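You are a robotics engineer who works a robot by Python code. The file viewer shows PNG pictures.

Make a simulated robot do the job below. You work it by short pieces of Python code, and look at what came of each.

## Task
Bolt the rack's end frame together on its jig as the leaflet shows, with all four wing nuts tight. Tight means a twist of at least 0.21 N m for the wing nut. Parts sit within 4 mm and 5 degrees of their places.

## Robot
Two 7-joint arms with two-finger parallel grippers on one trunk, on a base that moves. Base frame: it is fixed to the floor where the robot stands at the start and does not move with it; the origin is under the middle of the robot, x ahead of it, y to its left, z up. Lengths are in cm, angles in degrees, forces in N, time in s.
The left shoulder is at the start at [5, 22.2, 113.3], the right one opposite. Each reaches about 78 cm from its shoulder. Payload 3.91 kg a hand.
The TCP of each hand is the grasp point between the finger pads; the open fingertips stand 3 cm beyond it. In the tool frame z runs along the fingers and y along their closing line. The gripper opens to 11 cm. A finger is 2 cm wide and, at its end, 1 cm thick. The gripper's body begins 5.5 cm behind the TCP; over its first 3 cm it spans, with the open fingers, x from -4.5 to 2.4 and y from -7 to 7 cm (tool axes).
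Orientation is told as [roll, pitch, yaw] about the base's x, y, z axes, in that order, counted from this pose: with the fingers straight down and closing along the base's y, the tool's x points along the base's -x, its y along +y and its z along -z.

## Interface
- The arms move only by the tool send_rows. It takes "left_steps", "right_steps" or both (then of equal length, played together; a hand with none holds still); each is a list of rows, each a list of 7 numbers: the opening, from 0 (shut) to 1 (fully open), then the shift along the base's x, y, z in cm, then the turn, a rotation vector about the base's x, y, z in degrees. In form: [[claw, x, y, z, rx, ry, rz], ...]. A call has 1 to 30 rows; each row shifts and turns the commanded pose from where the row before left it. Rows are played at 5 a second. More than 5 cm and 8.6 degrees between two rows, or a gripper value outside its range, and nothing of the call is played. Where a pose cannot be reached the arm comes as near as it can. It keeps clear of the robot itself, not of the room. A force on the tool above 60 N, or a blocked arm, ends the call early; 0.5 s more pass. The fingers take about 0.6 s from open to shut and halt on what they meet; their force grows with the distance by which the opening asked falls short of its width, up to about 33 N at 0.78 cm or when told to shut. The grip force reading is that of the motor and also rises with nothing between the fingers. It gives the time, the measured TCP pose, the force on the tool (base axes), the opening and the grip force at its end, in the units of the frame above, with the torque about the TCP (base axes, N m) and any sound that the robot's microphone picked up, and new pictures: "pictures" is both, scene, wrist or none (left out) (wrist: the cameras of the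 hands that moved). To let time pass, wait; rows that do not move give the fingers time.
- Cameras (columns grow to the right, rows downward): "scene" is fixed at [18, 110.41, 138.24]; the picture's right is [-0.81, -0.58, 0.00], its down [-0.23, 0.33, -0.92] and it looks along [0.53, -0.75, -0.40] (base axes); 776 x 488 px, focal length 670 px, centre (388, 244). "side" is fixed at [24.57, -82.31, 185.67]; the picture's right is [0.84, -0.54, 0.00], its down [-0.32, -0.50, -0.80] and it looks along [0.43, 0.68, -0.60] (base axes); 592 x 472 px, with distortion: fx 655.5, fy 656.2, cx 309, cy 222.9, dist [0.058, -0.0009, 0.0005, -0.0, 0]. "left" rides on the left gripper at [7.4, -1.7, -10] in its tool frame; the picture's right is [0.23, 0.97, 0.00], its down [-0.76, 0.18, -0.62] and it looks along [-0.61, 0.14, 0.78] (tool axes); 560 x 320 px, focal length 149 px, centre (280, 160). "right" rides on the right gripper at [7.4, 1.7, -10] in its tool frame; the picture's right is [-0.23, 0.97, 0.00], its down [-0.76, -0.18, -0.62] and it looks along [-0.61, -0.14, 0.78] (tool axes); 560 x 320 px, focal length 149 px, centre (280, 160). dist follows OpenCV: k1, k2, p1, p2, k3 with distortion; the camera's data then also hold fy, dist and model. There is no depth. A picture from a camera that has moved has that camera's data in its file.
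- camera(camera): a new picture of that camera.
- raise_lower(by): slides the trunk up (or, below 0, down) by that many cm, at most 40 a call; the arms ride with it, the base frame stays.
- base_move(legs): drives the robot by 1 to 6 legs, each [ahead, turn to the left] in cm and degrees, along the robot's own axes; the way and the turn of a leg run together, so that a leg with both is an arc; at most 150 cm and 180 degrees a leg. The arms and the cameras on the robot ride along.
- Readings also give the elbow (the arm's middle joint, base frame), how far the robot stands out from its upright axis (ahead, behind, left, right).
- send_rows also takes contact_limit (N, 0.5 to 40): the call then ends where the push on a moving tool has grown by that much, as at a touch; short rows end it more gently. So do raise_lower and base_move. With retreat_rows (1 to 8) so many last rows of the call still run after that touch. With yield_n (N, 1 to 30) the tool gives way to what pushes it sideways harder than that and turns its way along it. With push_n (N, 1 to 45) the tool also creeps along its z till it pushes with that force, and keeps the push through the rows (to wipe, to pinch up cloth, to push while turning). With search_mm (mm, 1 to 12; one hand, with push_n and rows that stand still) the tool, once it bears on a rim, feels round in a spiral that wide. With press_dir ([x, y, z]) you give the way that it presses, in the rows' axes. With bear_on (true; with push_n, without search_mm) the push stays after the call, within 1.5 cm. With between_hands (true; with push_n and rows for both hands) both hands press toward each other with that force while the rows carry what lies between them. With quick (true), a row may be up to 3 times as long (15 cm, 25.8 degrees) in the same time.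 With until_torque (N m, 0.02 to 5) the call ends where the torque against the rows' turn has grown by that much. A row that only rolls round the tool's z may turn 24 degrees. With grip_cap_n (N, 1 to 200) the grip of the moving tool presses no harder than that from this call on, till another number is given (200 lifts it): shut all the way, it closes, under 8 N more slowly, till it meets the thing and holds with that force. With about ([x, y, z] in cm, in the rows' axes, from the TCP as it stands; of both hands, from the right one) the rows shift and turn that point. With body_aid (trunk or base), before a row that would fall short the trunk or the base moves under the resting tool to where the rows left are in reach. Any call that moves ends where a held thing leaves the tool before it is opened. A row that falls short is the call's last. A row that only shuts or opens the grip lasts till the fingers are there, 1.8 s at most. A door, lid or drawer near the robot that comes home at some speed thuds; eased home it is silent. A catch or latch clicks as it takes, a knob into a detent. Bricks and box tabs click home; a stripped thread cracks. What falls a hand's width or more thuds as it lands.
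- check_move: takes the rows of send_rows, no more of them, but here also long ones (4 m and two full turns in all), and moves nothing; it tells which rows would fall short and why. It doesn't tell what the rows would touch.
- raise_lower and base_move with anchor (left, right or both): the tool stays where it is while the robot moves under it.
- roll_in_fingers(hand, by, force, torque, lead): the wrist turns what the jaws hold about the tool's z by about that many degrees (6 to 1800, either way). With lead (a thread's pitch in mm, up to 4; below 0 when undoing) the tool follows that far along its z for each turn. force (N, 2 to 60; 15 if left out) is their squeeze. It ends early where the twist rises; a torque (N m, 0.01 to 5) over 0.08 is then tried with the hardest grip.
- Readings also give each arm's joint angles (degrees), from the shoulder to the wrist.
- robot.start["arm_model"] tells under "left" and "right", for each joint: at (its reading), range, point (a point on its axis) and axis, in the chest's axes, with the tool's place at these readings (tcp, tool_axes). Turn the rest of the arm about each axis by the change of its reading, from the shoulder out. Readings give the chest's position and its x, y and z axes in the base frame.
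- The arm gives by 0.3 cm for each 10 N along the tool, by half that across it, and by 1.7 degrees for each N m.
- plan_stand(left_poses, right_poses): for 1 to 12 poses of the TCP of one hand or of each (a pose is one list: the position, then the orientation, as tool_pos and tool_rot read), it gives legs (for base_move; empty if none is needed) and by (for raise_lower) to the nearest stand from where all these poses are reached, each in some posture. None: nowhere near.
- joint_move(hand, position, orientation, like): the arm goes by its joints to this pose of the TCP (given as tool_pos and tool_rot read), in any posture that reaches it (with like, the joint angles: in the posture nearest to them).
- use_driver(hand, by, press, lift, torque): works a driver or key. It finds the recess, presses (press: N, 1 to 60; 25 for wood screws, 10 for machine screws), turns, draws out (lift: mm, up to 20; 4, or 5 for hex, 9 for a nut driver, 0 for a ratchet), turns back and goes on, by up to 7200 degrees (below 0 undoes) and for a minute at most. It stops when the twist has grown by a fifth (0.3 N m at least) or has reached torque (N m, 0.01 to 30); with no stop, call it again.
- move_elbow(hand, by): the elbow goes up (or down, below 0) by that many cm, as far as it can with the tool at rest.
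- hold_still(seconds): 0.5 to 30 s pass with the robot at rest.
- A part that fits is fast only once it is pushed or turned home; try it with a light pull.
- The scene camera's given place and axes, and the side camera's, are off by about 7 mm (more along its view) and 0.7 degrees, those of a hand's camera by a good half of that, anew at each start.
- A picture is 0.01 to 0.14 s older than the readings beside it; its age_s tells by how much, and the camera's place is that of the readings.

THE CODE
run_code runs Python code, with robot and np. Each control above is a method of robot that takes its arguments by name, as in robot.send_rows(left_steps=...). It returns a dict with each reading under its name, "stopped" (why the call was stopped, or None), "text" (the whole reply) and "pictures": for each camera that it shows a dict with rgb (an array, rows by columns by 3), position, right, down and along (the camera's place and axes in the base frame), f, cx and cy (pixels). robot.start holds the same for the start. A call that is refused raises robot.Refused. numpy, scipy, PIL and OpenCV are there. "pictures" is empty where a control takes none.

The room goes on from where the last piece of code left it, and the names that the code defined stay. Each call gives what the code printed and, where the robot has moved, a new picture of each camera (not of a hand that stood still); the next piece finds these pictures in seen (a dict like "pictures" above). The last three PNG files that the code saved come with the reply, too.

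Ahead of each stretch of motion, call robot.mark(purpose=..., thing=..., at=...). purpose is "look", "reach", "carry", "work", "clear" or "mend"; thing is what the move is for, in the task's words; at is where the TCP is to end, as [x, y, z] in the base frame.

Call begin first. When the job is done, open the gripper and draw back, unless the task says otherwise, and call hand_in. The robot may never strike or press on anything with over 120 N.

Request:
begin()

```text
The code runs in /workdir/runs/start0.
t: 0.0
left_tool_pos: [36.43, 17.18, 113.68]
left_tool_rot: [0.0, -0.1, 0.0]
left_wrist_force: [-1.1, 0.3, 0.1]
left_moment: [-0.03, 0.02, -0.01]
left_grip_width: 11.0
left_grip_force: 0.0
left_joint angles: [105.9, 43.5, -70.2, 108.8, -67.5, 114.3, -107.7]
left_elbow: [26.83, 41.39, 120.18]
right_tool_pos: [37.64, -14.52, 111.76]
right_tool_rot: [0.0, 0.1, 0.0]
right_wrist_force: [-0.4, 0.4, -0.6]
right_moment: [-0.02, 0.01, 0.0]
right_grip_width: 11.0
right_grip_force: 0.1
right_joint angles: [98.8, 37.8, -66.2, 107.8, -73.1, 115.2, -104.7]
right_elbow: [29.19, -39.17, 117.94]
trunk travel left (down, up): [-37.5, 10.7]
robot x, y, heading: [-0.3, 0.07, 0.0]
stands out: [42.1, 29.3, 48.1, 45.8]
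chest position: [0.08, -0.06, 113.34]
chest axes: [[1.0, 0.0, 0.0], [0.0, 1.0, 0.0], [0.0, 0.0, 1.0]]
at 0 s; pictures: scene, right, left, side
```

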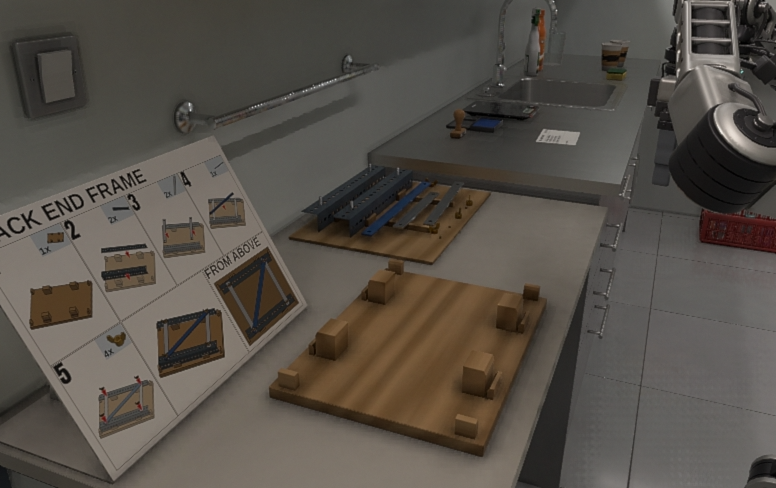

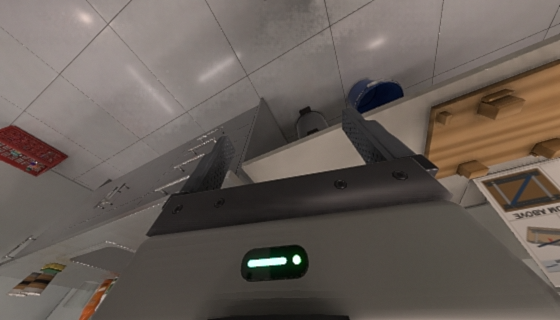

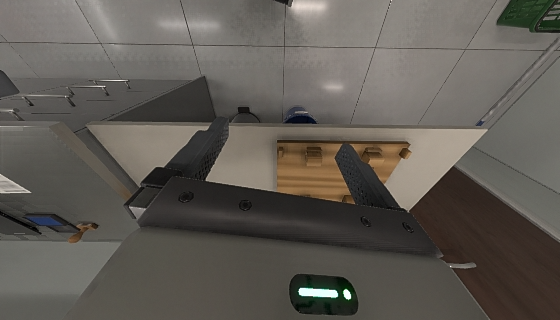

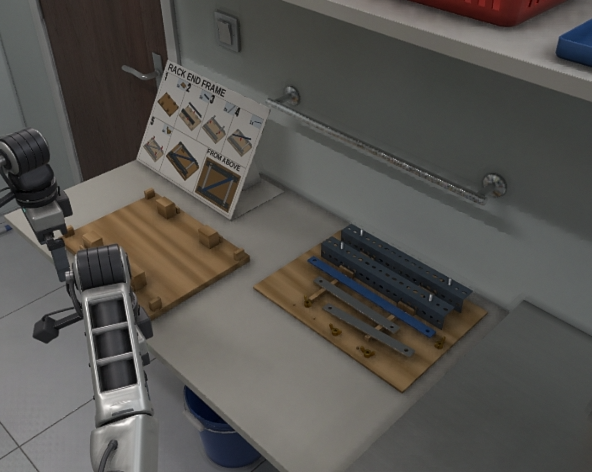

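```python
from PIL import Image
import cv2
P=robot.start['pictures']
print(robot.start.keys())
for k,v in P.items():
    print(k,{a:(b if a!='rgb' else b.shape) for a,b in v.items()})
def crop(img,box,s,name):
    im=Image.fromarray(img).crop(box); im=im.resize((im.width*s,im.height*s),Image.LANCZOS); im.save(name)
crop(P['scene']['rgb'],(0,130,320,488),4,'a.png')
crop(P['side']['rgb'],(240,200,500,400),5,'b.png')
crop(P['scene']['rgb'],(260,150,560,470),4,'c.png')
print(robot.start['arm_model'])
```

```text
dict_keys(['stopped', 'text', 't', 'left_tool_pos', 'left_tool_rot', 'left_wrist_force', 'left_moment', 'left_grip_width', 'left_grip_force', 'left_joint angles', 'left_elbow', 'right_tool_pos', 'right_tool_rot', 'right_wrist_force', 'right_moment', 'right_grip_width', 'right_grip_force', 'right_joint angles', 'right_elbow', 'trunk travel left (down, up)', 'robot x, y, heading', 'stands out', 'chest position', 'chest axes', 'pictures', 'arm_model'])
scene {'position': array([ 18.  , 110.41, 138.24]), 'right': array([-0.8142, -0.5805,  0.    ]), 'down': array([-0.2334,  0.3274, -0.9156]), 'along': array([ 0.5315, -0.7455, -0.4021]), 'f': 670.4, 'cx': 388.0, 'cy': 244.0, 'age_s': 0.105, 'rgb': (488, 776, 3)}
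right {'position': array([ 30.17, -12.84, 121.62]), 'right': array([ 2.269e-01,  9.739e-01, -9.000e-04]), 'down': array([ 0.761 , -0.1767,  0.6242]), 'along': array([ 0.6077, -0.1424, -0.7813]), 'f': 148.8, 'cx': 280.0, 'cy': 160.0, 'age_s': 0.105, 'rgb': (320, 560, 3)}
left {'position': array([ 29.3 ,  15.42, 123.92]), 'right': array([-2.265e-01,  9.740e-01, -7.000e-04]), 'down': array([0.761 , 0.1775, 0.624 ]), 'along': array([ 0.608 ,  0.1407, -0.7814]), 'f': 148.8, 'cx': 280.0, 'cy': 160.0, 'age_s': 0.081, 'rgb': (320, 560, 3)}
side {'position': array([ 24.57, -82.31, 185.67]), 'right': array([ 0.8428, -0.5382,  0.    ]), 'down': array([-0.3223, -0.5047, -0.8009]), 'along': array([ 0.4311,  0.675 , -0.5988]), 'f': 655.5, 'cx': 309.0, 'cy': 222.9, 'fy': 656.2, 'dist': array([ 0.058 , -0.0009,  0.0005, -0.    ,  0.    ]), 'model': 'radial', 'age_s': 0.077, 'rgb': (472, 592, 3)}
{'left': {'at': [105.86, 43.47, -70.19, 108.76, -67.5, 114.33, -107.71], 'range': [[-66.0, 170.0], [-23.0, 147.0], [-147.0, 147.0], [2.0, 144.0], [-164.0, 164.0], [-115.0, 115.0], [-172.0, 172.0]], 'point': [[5.0, 15.78, 0.0], [5.0, 22.22, 0.0], [11.23, 28.37, 1.77], [26.83, 41.33, 6.91], [31.05, 34.2, 11.41], [36.49, 17.21, 19.48], [36.49, 17.21, 13.98]], 'axis': [[0.0, -1.0, 0.0], [-0.2733, 0.0, 0.9619], [-0.6981, -0.688, -0.1983], [0.4814, -0.2459, -0.8413], [-0.2774, 0.8677, -0.4124], [0.9524, 0.3049, 0.0009], [-0.001, 0.0001, 1.0]], 'slides': [False, False, False, False, False, False, False], 'tcp': [36.51, 17.21, 0.48], 'tool_axes': [[-1.0, -0.0007, -0.001], [-0.0007, 1.0, -0.0001], [0.001, -0.0001, -1.0]]}, 'right': {'at': [98.81, 37.79, -66.16, 107.76, -73.09, 115.16, -104.74], 'range': [[-66.0, 170.0], [-23.0, 147.0], [-147.0, 147.0], [2.0, 144.0], [-164.0, 164.0], [-115.0, 115.0], [-172.0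, 172.0]], 'point': [[5.0, -15.78, 0.0], [5.0, -22.22, 0.0], [11.97, -27.69, 1.08], [29.22, -39.01, 4.57], [33.14, -31.67, 9.02], [37.65, -14.53, 17.34], [37.65, -14.53, 11.84]], 'axis': [[0.0, -1.0, 0.0], [0.1531, 0.0, -0.9882], [0.7809, -0.6128, 0.121], [-0.3848, -0.3194, 0.866], [0.2303, 0.8753, 0.4252], [-0.9671, 0.2545, 0.0], [0.0, 0.0, -1.0]], 'slides': [False, False, False, False, False, False, False], 'tcp': [37.65, -14.53, -1.66], 'tool_axes': [[-1.0, 0.0, 0.0], [0.0, 1.0, 0.0], [0.0, 0.0, -1.0]]}}
at 0 s; pictures: a.png, b.png, c.png
```

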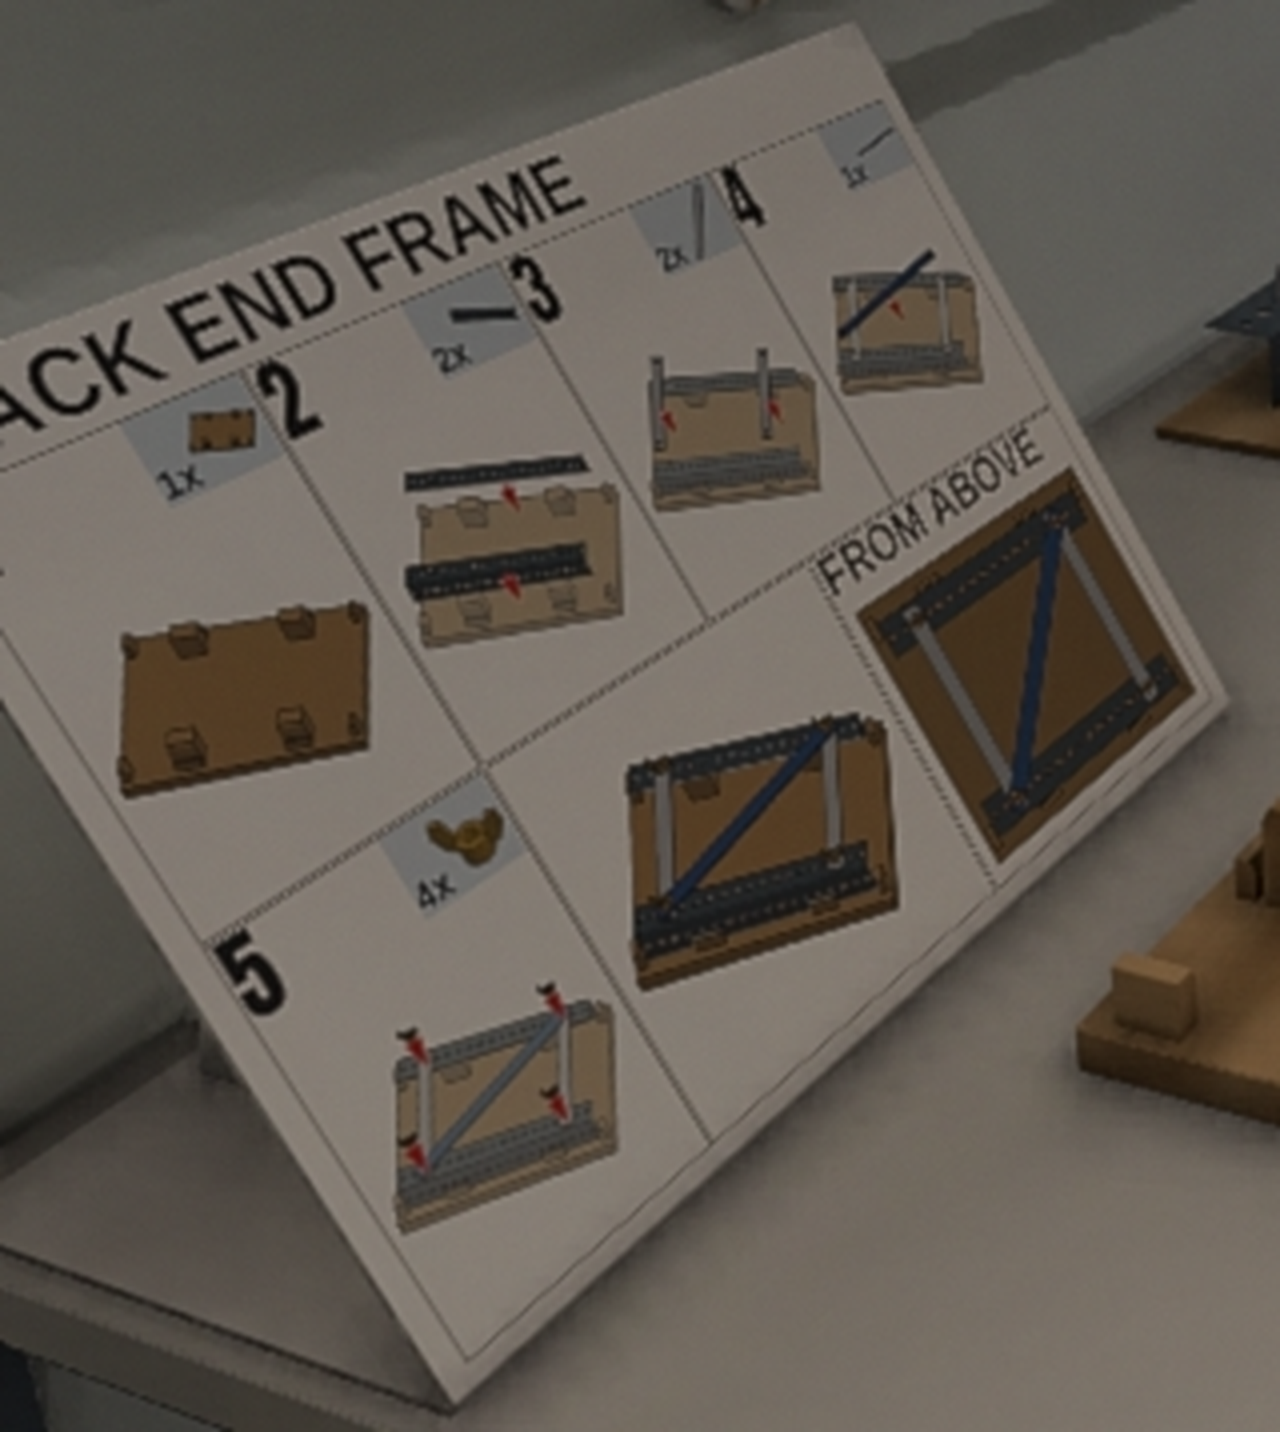

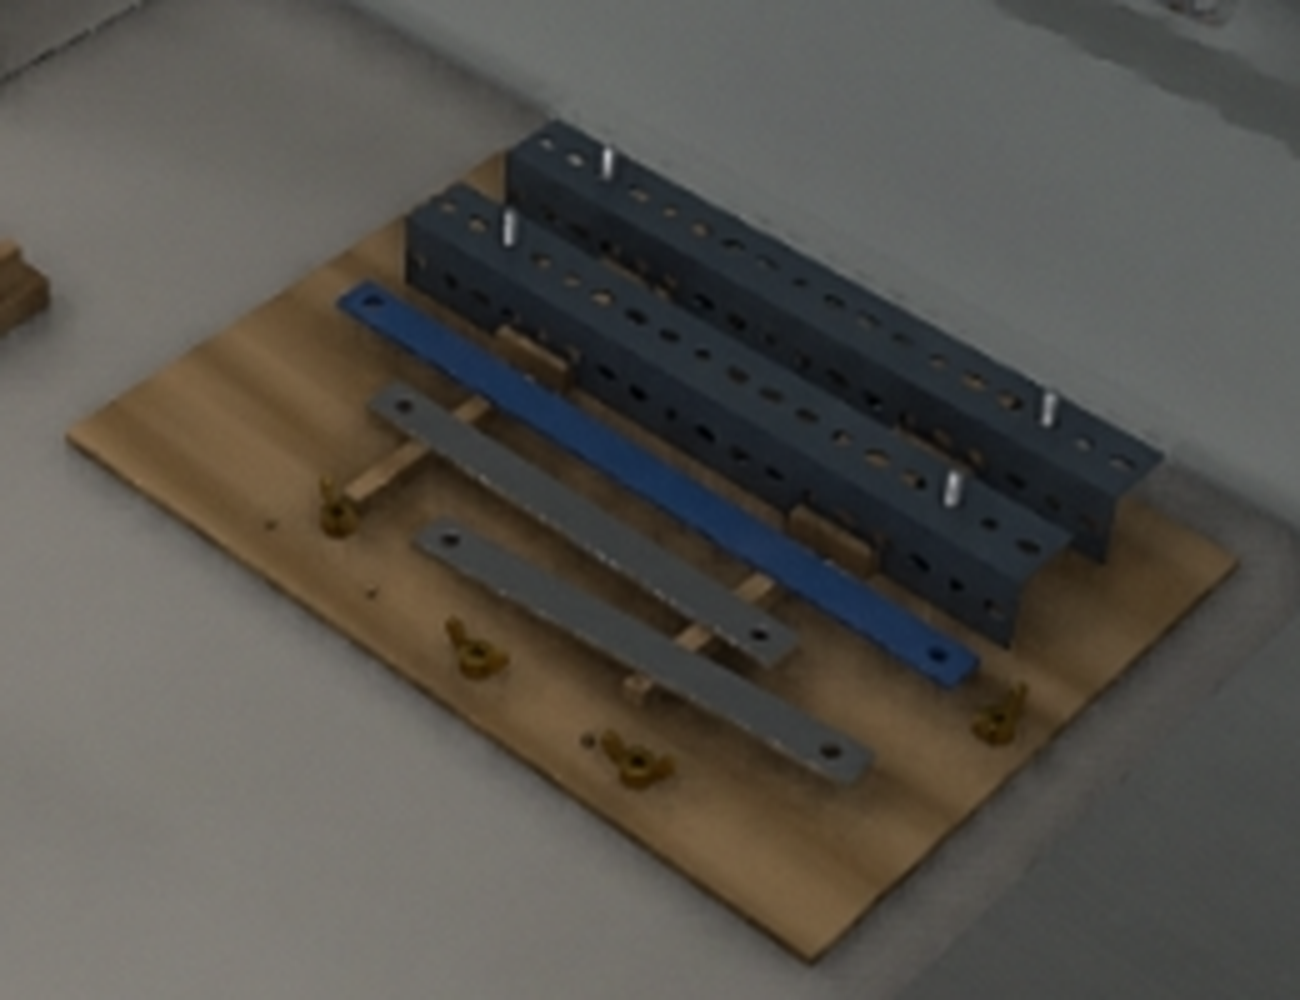

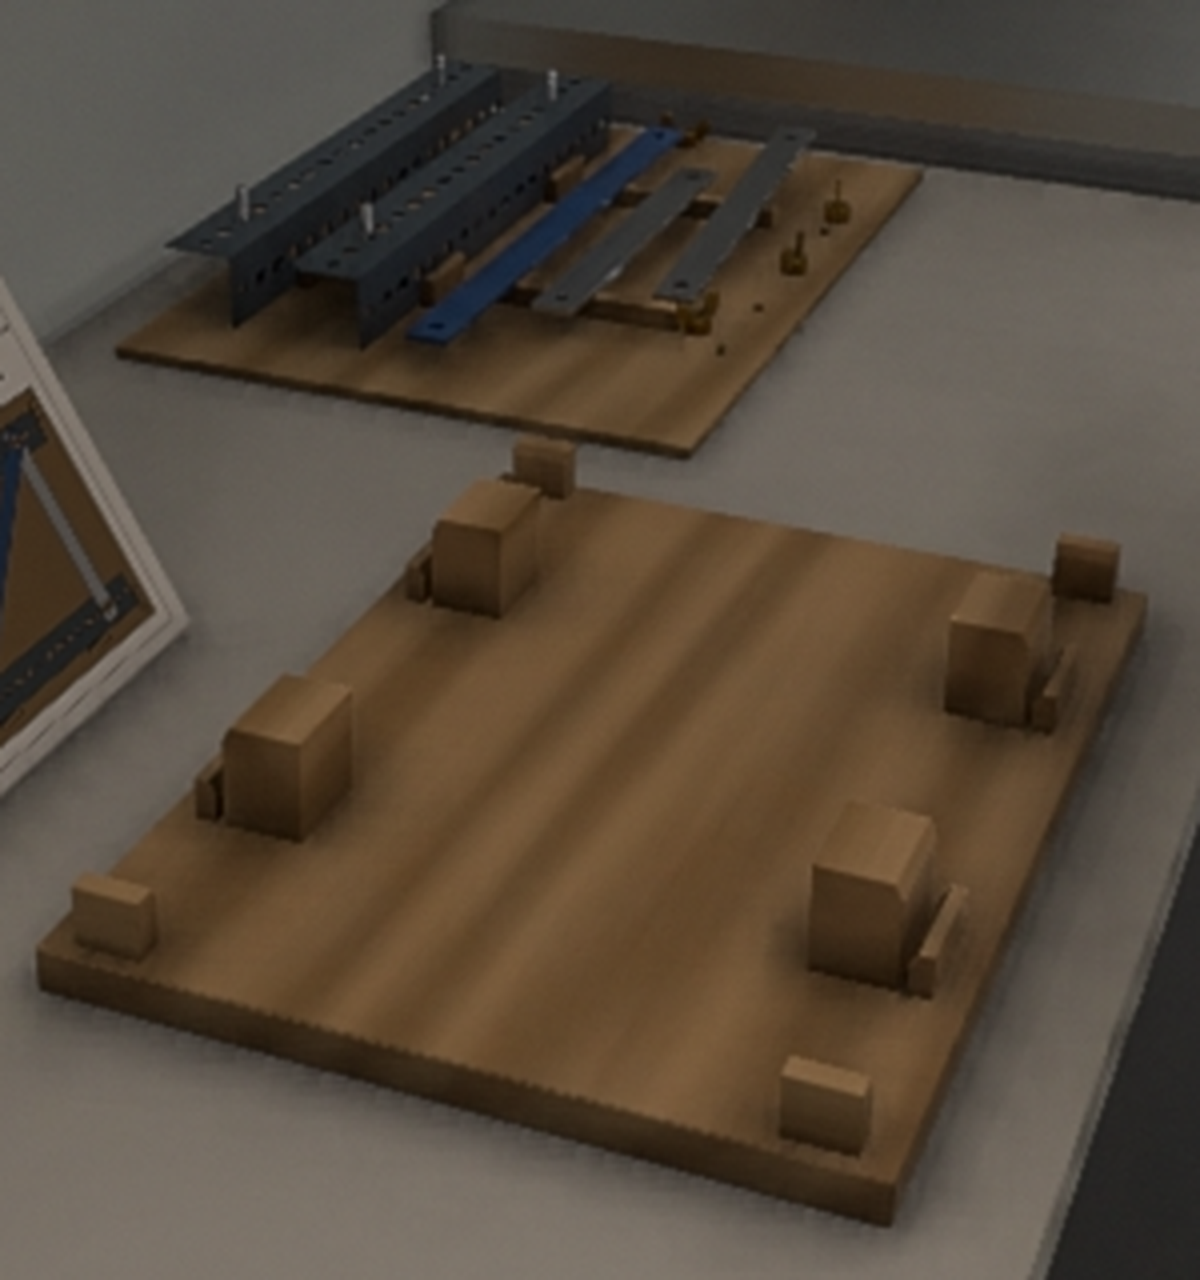

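```python
def avg(cam,n=12):
    ims=[];
    for i in range(n):
        r=robot.camera(camera=cam); p=r['pictures'][cam]; ims.append(p['rgb'].astype(float))
    q=dict(p); q['rgb']=np.clip(np.mean(ims,0),0,255); q['std']=np.std(ims,0).mean(); return q
S0=avg('scene'); D0=avg('side'); L0=avg('left',4); R0=avg('right',4)
print(S0['std'],D0['std'],L0['std'])
def crop(img,box,s,name,gain=1.0,gamma=1.0,grid=None):
    a=np.clip(np.asarray(img,float)*gain,0,255); a=255*(a/255)**gamma
    x0,y0,x1,y1=box
    im=cv2.resize(a[y0:y1,x0:x1].astype(np.float32),None,fx=s,fy=s,interpolation=cv2.INTER_CUBIC)
    im=np.clip(im,0,255).astype(np.uint8).copy()
    if grid:
        for x in range((x0//grid+1)*grid,x1,grid):
            X=int((x-x0+0.5)*s); cv2.line(im,(X,0),(X,8),(255,255,0),1); cv2.putText(im,str(x),(X-12,20),0,0.4,(255,255,0),1)
        for y in range((y0//grid+1)*grid,y1,grid):
            Y=int((y-y0+0.5)*s); cv2.line(im,(0,Y),(8,Y),(255,255,0),1); cv2.putText(im,str(y),(10,Y+4),0,0.4,(255,255,0),1)
    if name: Image.fromarray(im).save(name)
    return im
crop(S0['rgb'],(140,230,320,390),7,'a.png',1.7)
crop(D0['rgb'],(130,50,280,230),7,'b.png',1.7)
crop(D0['rgb'],(50,170,270,330),6,'c.png',1.7)
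```

```text
0.7162186660204037 0.7164195414529134 2.227309100609575
at 0 s; pictures: a.png, b.png, c.png
```

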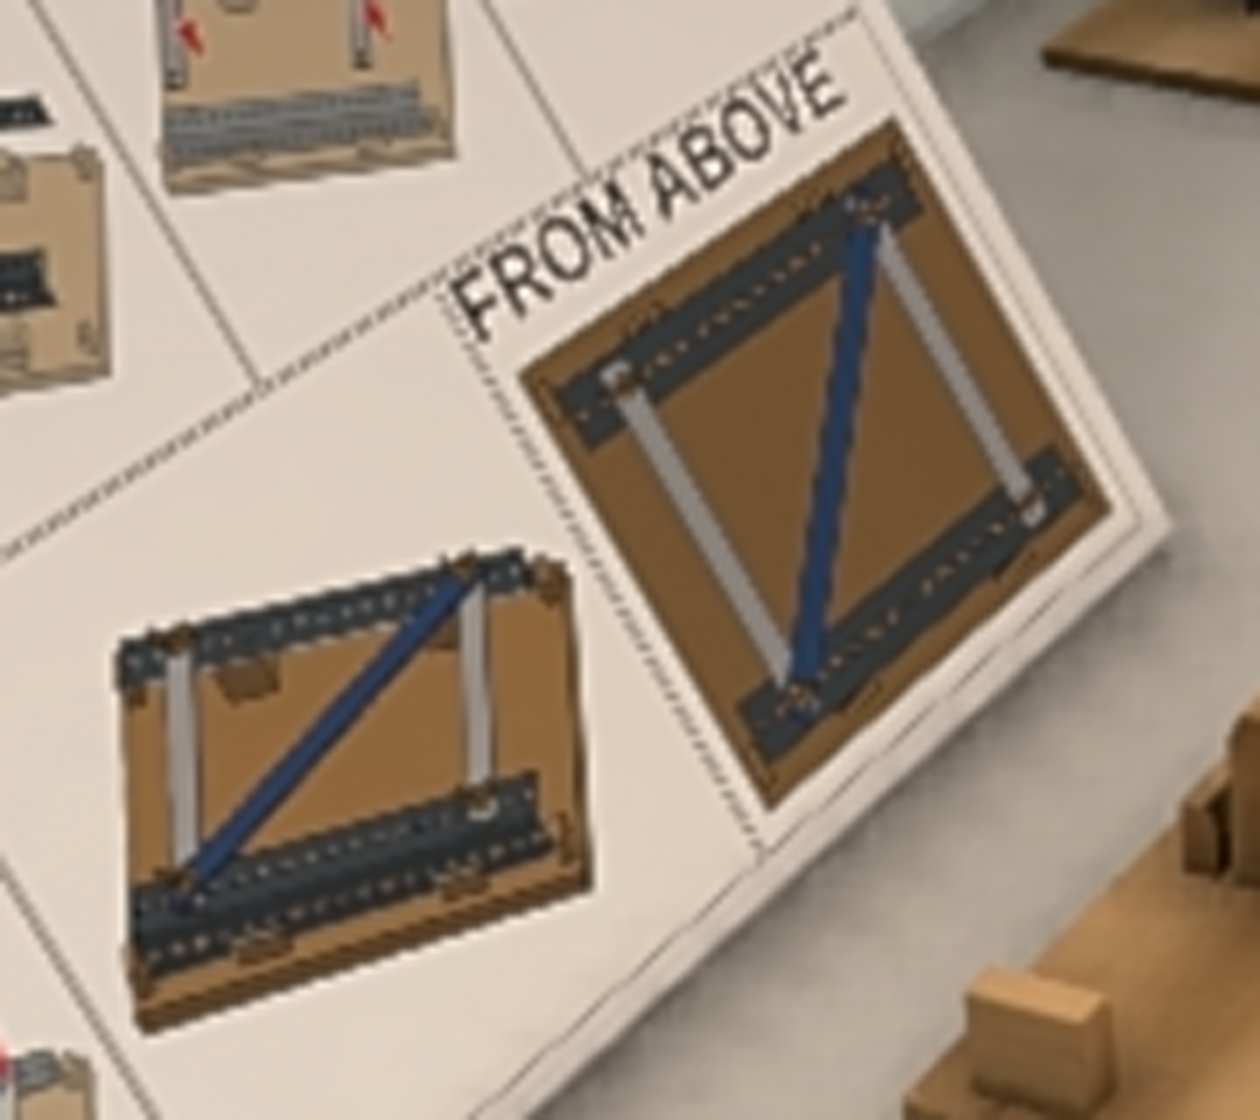

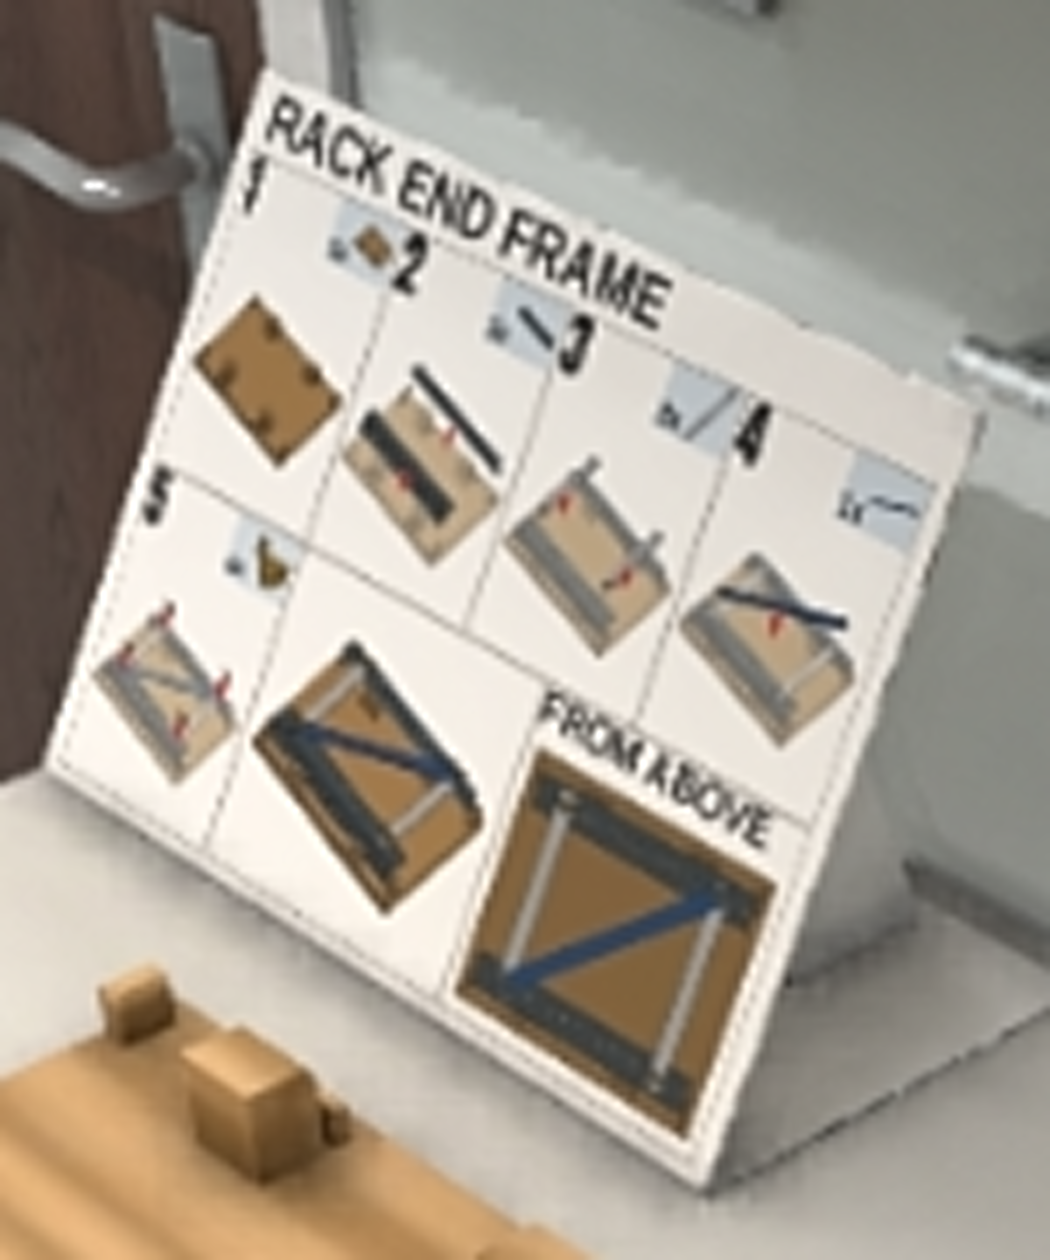

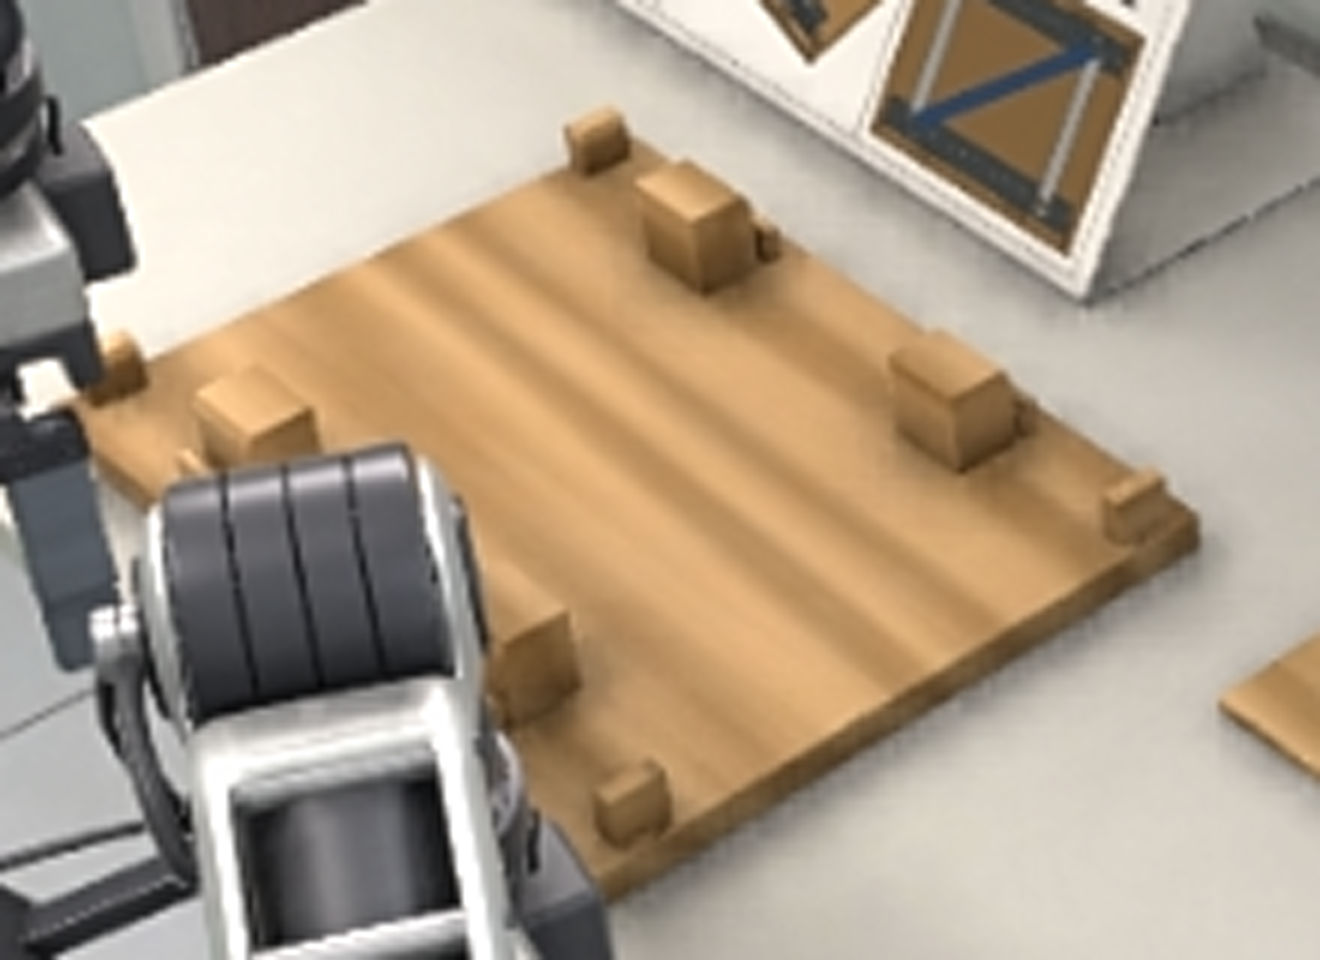

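```python
from scipy.spatial.transform import Rotation as Rot
from scipy.optimize import least_squares
def camR(c):
    R=np.array([c['right'],c['down'],c['along']],float)
    u,_,vt=np.linalg.svd(R); return u@vt
def proj(c,X):
    X=np.atleast_2d(np.asarray(X,float)); q=(X-c['position'])@camR(c).T
    x=q[:,0]/q[:,2]; y=q[:,1]/q[:,2]
    if 'dist' in c and c['dist'] is not None:
        k1,k2,p1,p2,k3=c['dist']; r2=x*x+y*y; g=1+k1*r2+k2*r2**2+k3*r2**3
        x,y=x*g+2*p1*x*y+p2*(r2+2*x*x), y*g+p1*(r2+2*y*y)+2*p2*x*y
    return np.c_[c['cx']+c['f']*x, c['cy']+c.get('fy',c['f'])*y]
def ray(c,uv):
    x=(uv[0]-c['cx'])/c['f']; y=(uv[1]-c['cy'])/c.get('fy',c['f'])
    if 'dist' in c and c['dist'] is not None:
        x,y=cv2.undistortPoints(np.array([[[x,y]]]),np.eye(3),np.array(c['dist'],float))[0,0]
    d=camR(c).T@np.array([x,y,1]); return d/np.linalg.norm(d)
def onz(c,uv,z):
    d=ray(c,uv); return c['position']+d*(z-c['position'][2])/d[2]
def tri(*obs):
    A=np.zeros((3,3));b=np.zeros(3)
    for c,uv in obs:
        d=ray(c,uv);M=np.eye(3)-np.outer(d,d);A+=M;b+=M@c['position']
    X=np.linalg.solve(A,b); return X,[np.round(proj(c,X)[0]-uv,1) for c,uv in obs]
np.set_printoptions(precision=2,suppress=True,linewidth=160)
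crop(S0['rgb'],(280,155,500,275),7,'a.png',1.9,grid=10)
crop(D0['rgb'],(245,215,495,400),6,'b.png',1.7,grid=10)
crop(S0['rgb'],(260,250,560,465),5,'c.png',1.7,grid=10)
```

```text
at 0 s; pictures: a.png, b.png, c.png
```

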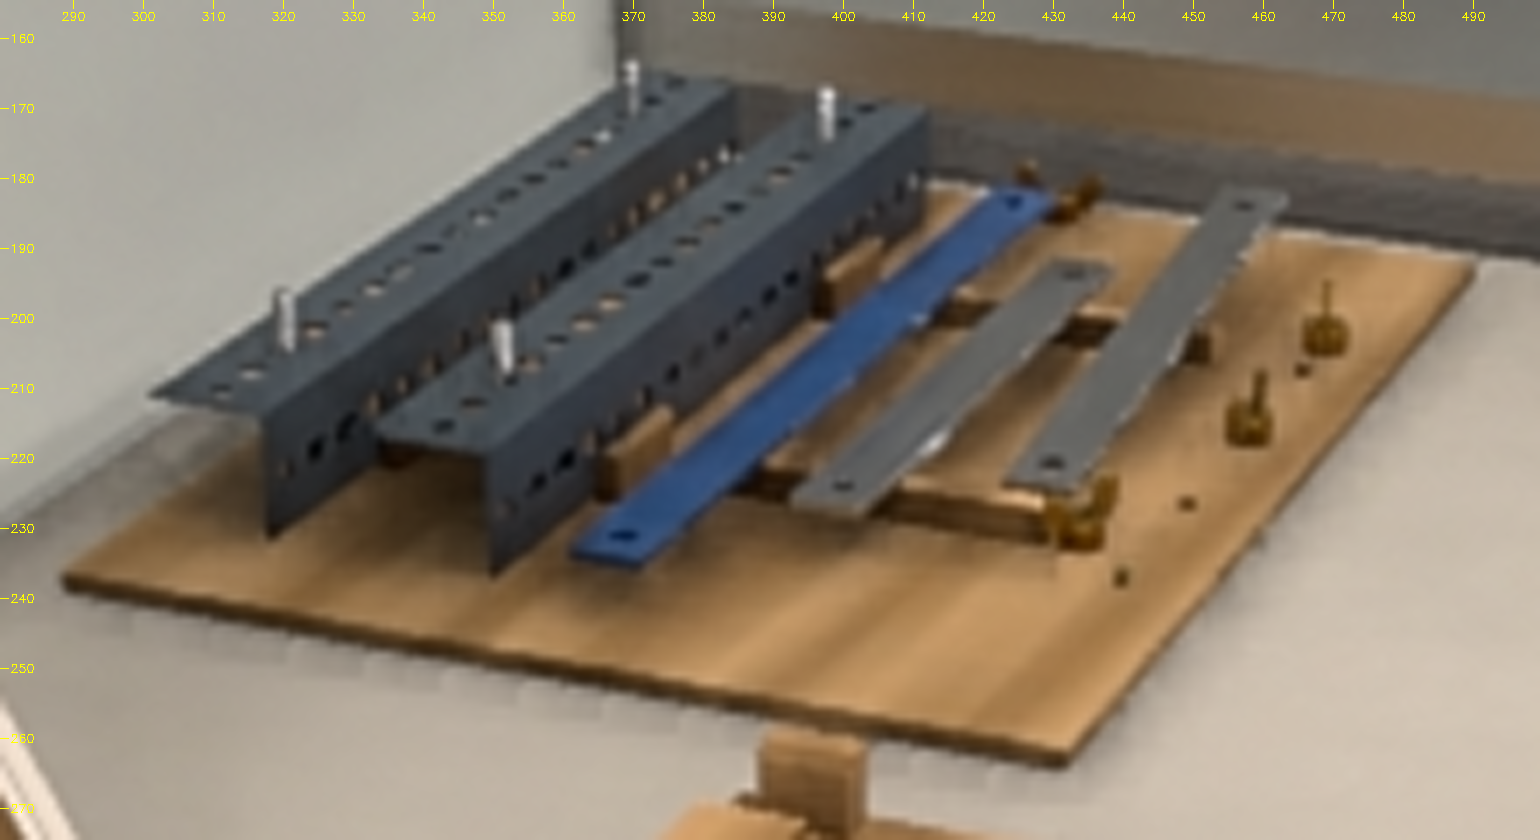

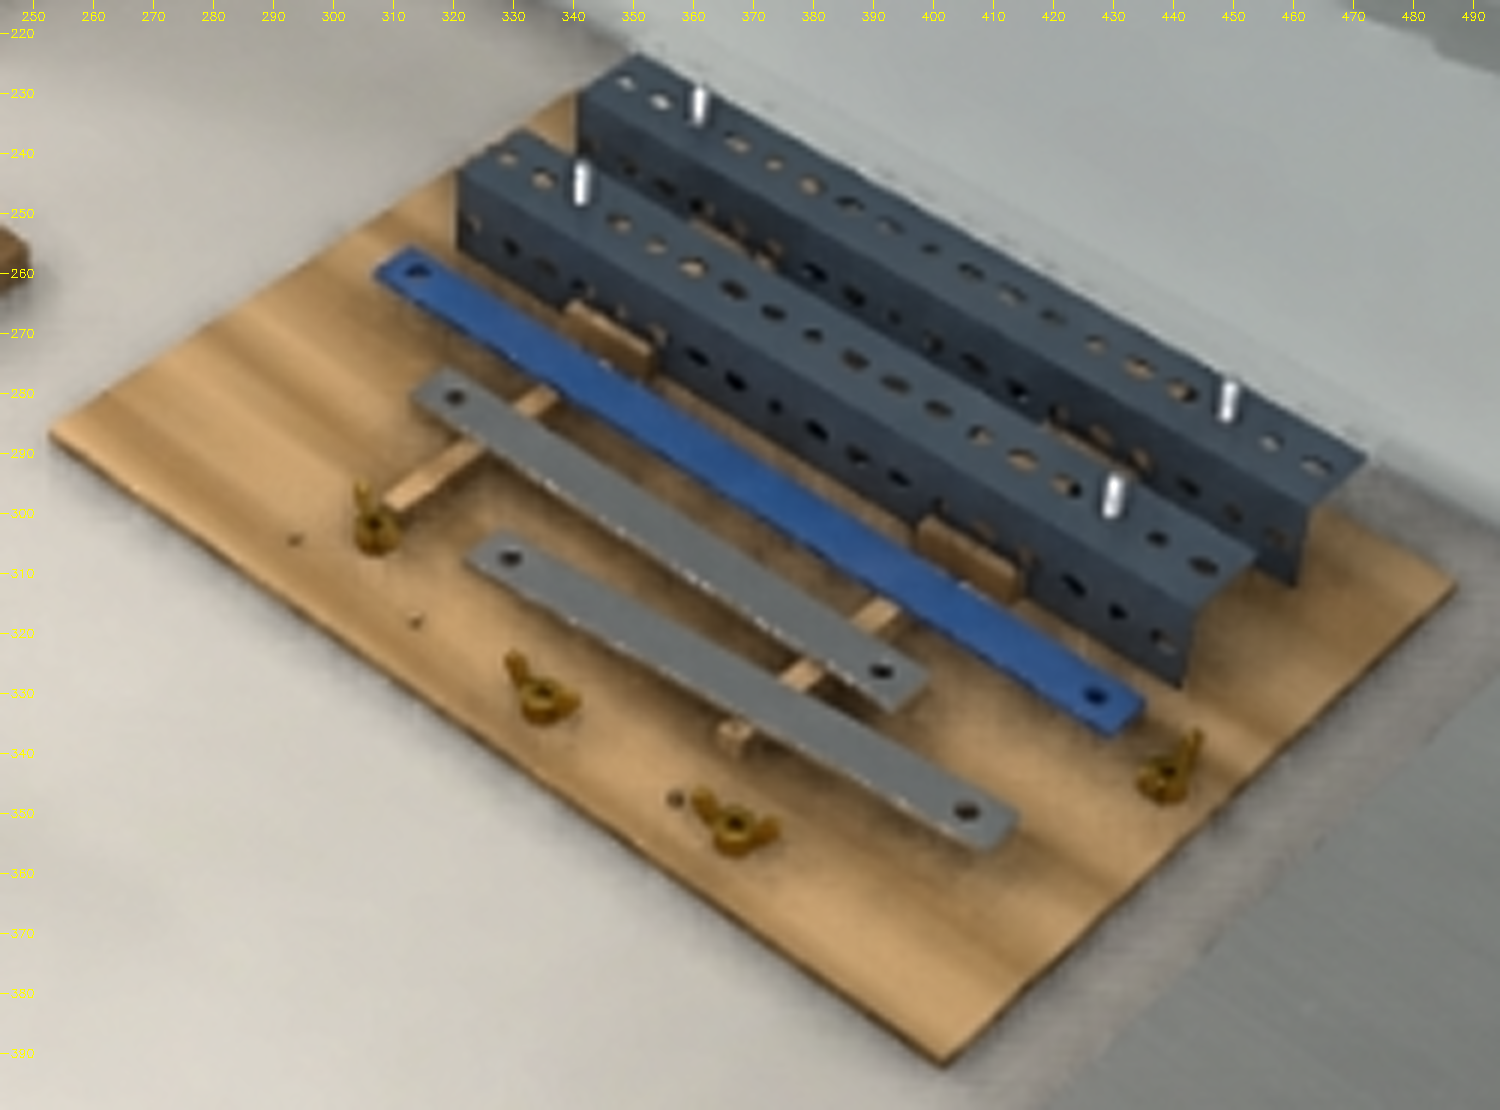

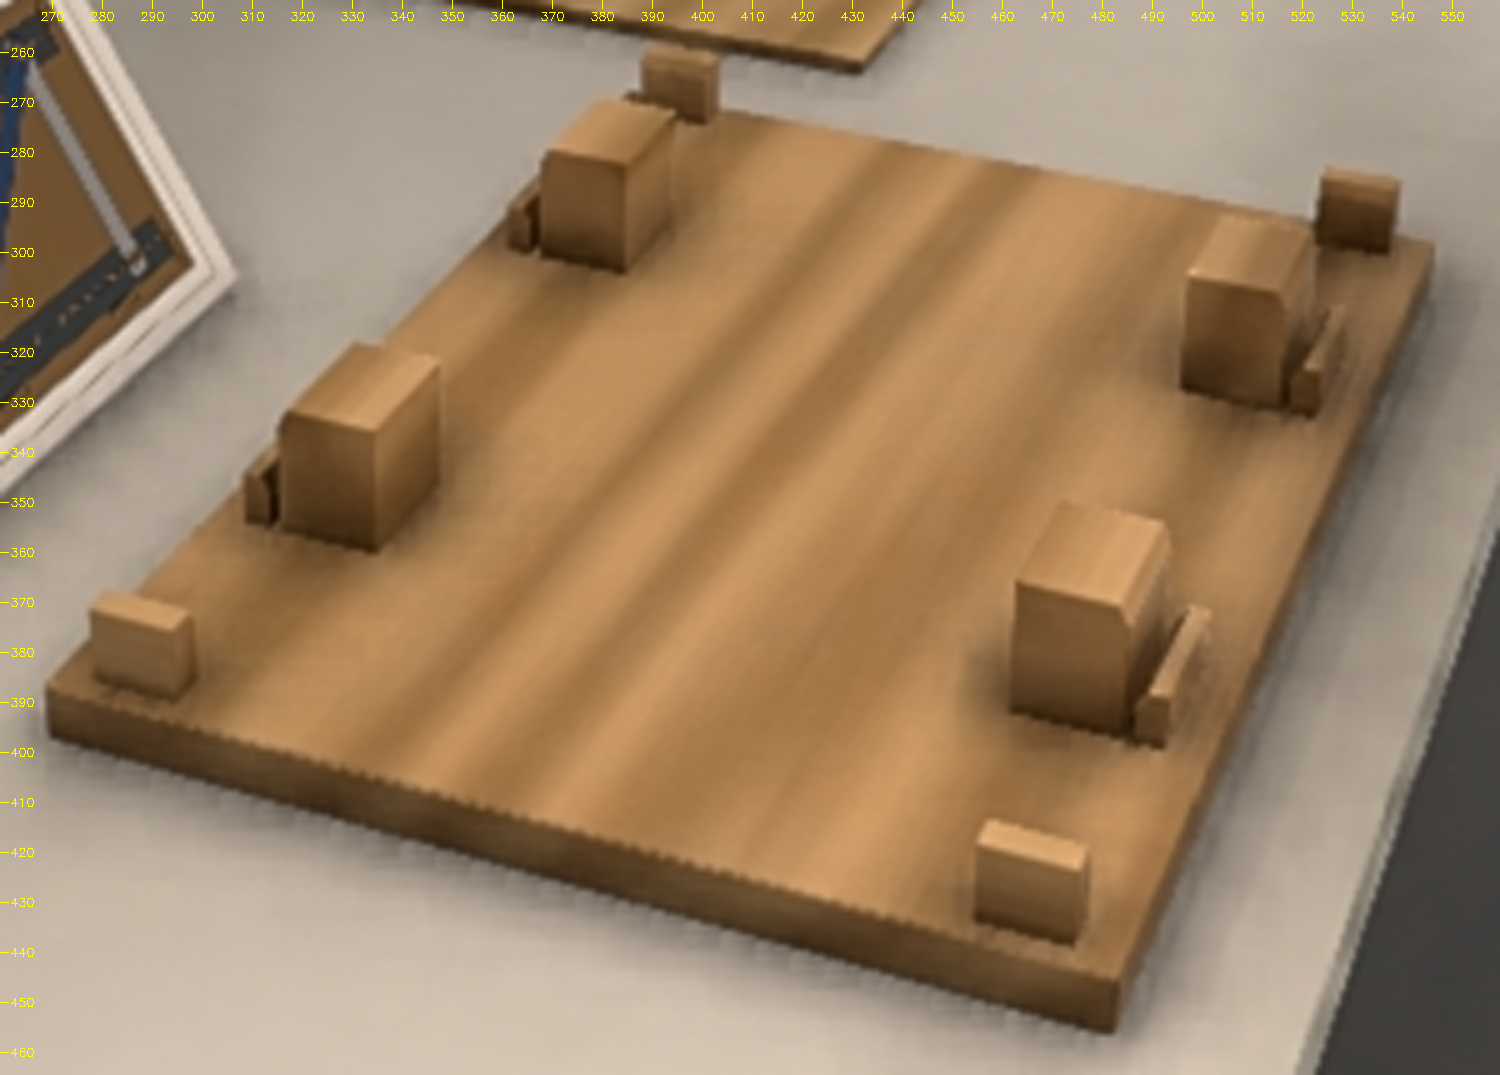

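```python
def cv(p,x0,y0,s): return np.array([x0+p[0]/s-0.5,y0+p[1]/s-0.5])
A=lambda *p:cv(p,280,155,7); B=lambda *p:cv(p,245,215,6); C=lambda *p:cv(p,260,250,5); E=lambda *p:cv(p,50,170,6)
pts={
'studFL':(A(286,290),B(700,88)),'studFR':(A(631,62),B(1230,382)),'studNL':(A(503,322),B(582,163)),'studNR':(A(826,89),B(1114,476)),
'blueL':(A(624,535),B(418,271)),'blueR':(A(1013,202),B(1096,696)),
'g1L':(A(843,486),B(455,397)),'g1R':(A(1071,274),B(881,671)),
'g2L':(A(1052,463),B(511,558)),'g2R':(A(1243,206),B(966,811)),
'trayNL':(A(1068,755),B(50,432)),'trayNR':(A(1476,263),B(944,1058)),
'm1':(A(1121,578),B(294,540)),'m2':(A(1187,503),B(416,622)),'m3':(A(1303,370),B(676,799)),
'n1':(A(1080,520),B(374,524)),'n2':(A(1249,415),B(542,697)),'n3':(A(1325,325),B(735,823)),'n4':(A(1065,200),B(1165,772)),
'uN_L_corner':(A(485,452),B(457,170)),'uN_L_edge':(A(374,432),B(519,128)),'uN_L_bot':(A(494,578),B(457,246)),'uN_R_corner':(A(930,108),B(1197,605)),
'uF_L_corner':(A(261,413),B(577,94)),'uF_L_edge':(A(149,394),B(638,53)),'uF_R_corner':(A(737,83),B(1311,504)),
'bFL_in+':(C(376,430),E(636,180)),'bFL_in-':(C(439,358),E(698,220)),'bFR_in+':(C(625,166),E(888,355)),'bFR_in-':(C(675,110),E(955,400)),
'bNL_in+':(C(1015,580),E(255,366)),'bNL_in-':(C(1065,502),E(313,408)),'bNR_in-':(C(1226,216),E(568,610)),
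}
X0={}
for k,(a,b) in pts.items():
    X,r=tri((S0,a),(D0,b)); X0[k]=X; print(k,X,r)
for k,p in {'jFL':C(46,685),'jNL':C(1119,982),'jNR':C(1434,243)}.items():
    print(k,[onz(S0,p,z) for z in (86,87,88)])
```

```text
studFL [101.84  15.04  92.47] [array([3.1, 3.7]), array([ 1.7, -3.7])]
studFR [107.64  -9.03  92.3 ] [array([2.6, 3. ]), array([ 1.9, -3.8])]
studNL [95.15 13.53 92.51] [array([3.1, 3.5]), array([ 1.8, -3.6])]
studNR [100.88 -10.57  92.25] [array([2.6, 2.8]), array([ 1.9, -3.7])]
blueL [89.2  15.77 88.24] [array([3.5, 3.6]), array([ 2.1, -3.6])]
blueR [ 96.57 -15.34  87.95] [array([2.6, 2.7]), array([ 2.1, -3.7])]
g1L [86.52  9.04 88.1 ] [array([3.6, 3.5]), array([ 2.3, -3.8])]
g1R [ 91.2  -10.45  87.91] [array([2.9, 2.9]), array([ 2.3, -3.8])]
g2L [84.15  1.73 87.01] [array([3.5, 3.2]), array([ 2.4, -3.8])]
g2R [ 89.05 -17.53  88.7 ] [array([2.8, 2.6]), array([ 2.4, -3.8])]
trayNL [73.81 17.17 86.35] [array([4.4, 3.8]), array([ 2.7, -3.8])]
trayNR [ 83.51 -23.54  86.2 ] [array([2.8, 2.4]), array([ 2.5, -3.8])]
m1 [78.39  7.1  86.61] [array([4.1, 3.6]), array([ 2.8, -4. ])]
m2 [79.81  1.22 86.59] [array([3.8, 3.3]), array([ 2.7, -3.9])]
m3 [ 82.64 -10.45  86.54] [array([3.3, 2.9]), array([ 2.6, -3.9])]
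n1 [80.78  5.58 87.31] [array([3.7, 3.3]), array([ 2.5, -3.8])]
n2 [81.18 -4.63 87.17] [array([3.6, 3.1]), array([ 2.7, -4. ])]
n3 [ 83.26 -12.85  87.19] [array([3.1, 2.7]), array([ 2.5, -3.8])]
n4 [ 96.71 -18.75  87.13] [array([2.3, 2.3]), array([ 1.9, -3.4])]
uN_L_corner [92.33 17.84 90.57] [array([3.6, 3.9]), array([ 2. , -3.8])]
uN_L_edge [95.7  18.58 90.67] [array([3.3, 3.6]), array([ 1.8, -3.5])]
uN_L_bot [92.27 17.66 86.83] [array([3.5, 3.7]), array([ 2. , -3.6])]
uN_R_corner [100.29 -15.72  90.5 ] [array([2.2, 2.4]), array([ 1.8, -3.3])]
uF_L_corner [99.06 19.34 90.62] [array([3.5, 4. ]), array([ 1.9, -3.9])]
uF_L_edge [102.57  20.14  90.7 ] [array([3.3, 3.8]), array([ 1.7, -3.6])]
uF_R_corner [107.05 -14.08  90.52] [array([2.2, 2.5]), array([ 1.7, -3.4])]
bFL_in+ [66.11 53.43 91.88] [array([6.2, 5.6]), array([ 2.5, -3.5])]
bFL_in- [67.2  49.47 91.78] [array([5.9, 5.4]), array([ 2.5, -3.6])]
bFR_in+ [69.99 37.03 91.59] [array([5.3, 4.8]), array([ 2.6, -3.7])]
bFR_in- [70.97 32.99 91.57] [array([5.1, 4.6]), array([ 2.6, -3.8])]
bNL_in+ [49.09 49.46 91.71] [array([9.2, 6.4]), array([ 4.2, -4. ])]
bNL_in- [49.99 45.6  91.66] [array([7.9, 5.5]), array([ 3.8, -3.6])]
bNR_in- [53.81 29.08 91.53] [array([6.3, 4.3]), array([ 3.6, -3.7])]
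jFL [array([72.87, 60.28, 86.  ]), array([71.82, 61.24, 87.  ]), array([70.77, 62.2 , 88.  ])]
jNL [array([44.63, 54.19, 86.  ]), array([44.12, 55.27, 87.  ]), array([43.61, 56.35, 88.  ])]
jNR [array([53.17, 16.44, 86.  ]), array([52.49, 18.24, 87.  ]), array([51.82, 20.04, 88.  ])]
at 0 s; pictures: none, as the robot has not moved
```

```python
crop(S0['rgb'],(0,0,776,488),2,'a.png',1.6,grid=20)
crop(D0['rgb'],(0,0,592,472),2,'b.png',1.6,grid=20)
a=crop(L0['rgb'],(0,0,560,320),3,None,1.4,grid=20);b=crop(R0['rgb'],(0,0,560,320),3,None,1.4,grid=20)
Image.fromarray(np.vstack([a[:750],b[:750]])).save('c.png')
```

```text
at 0 s; pictures: a.png, b.png, c.png
```

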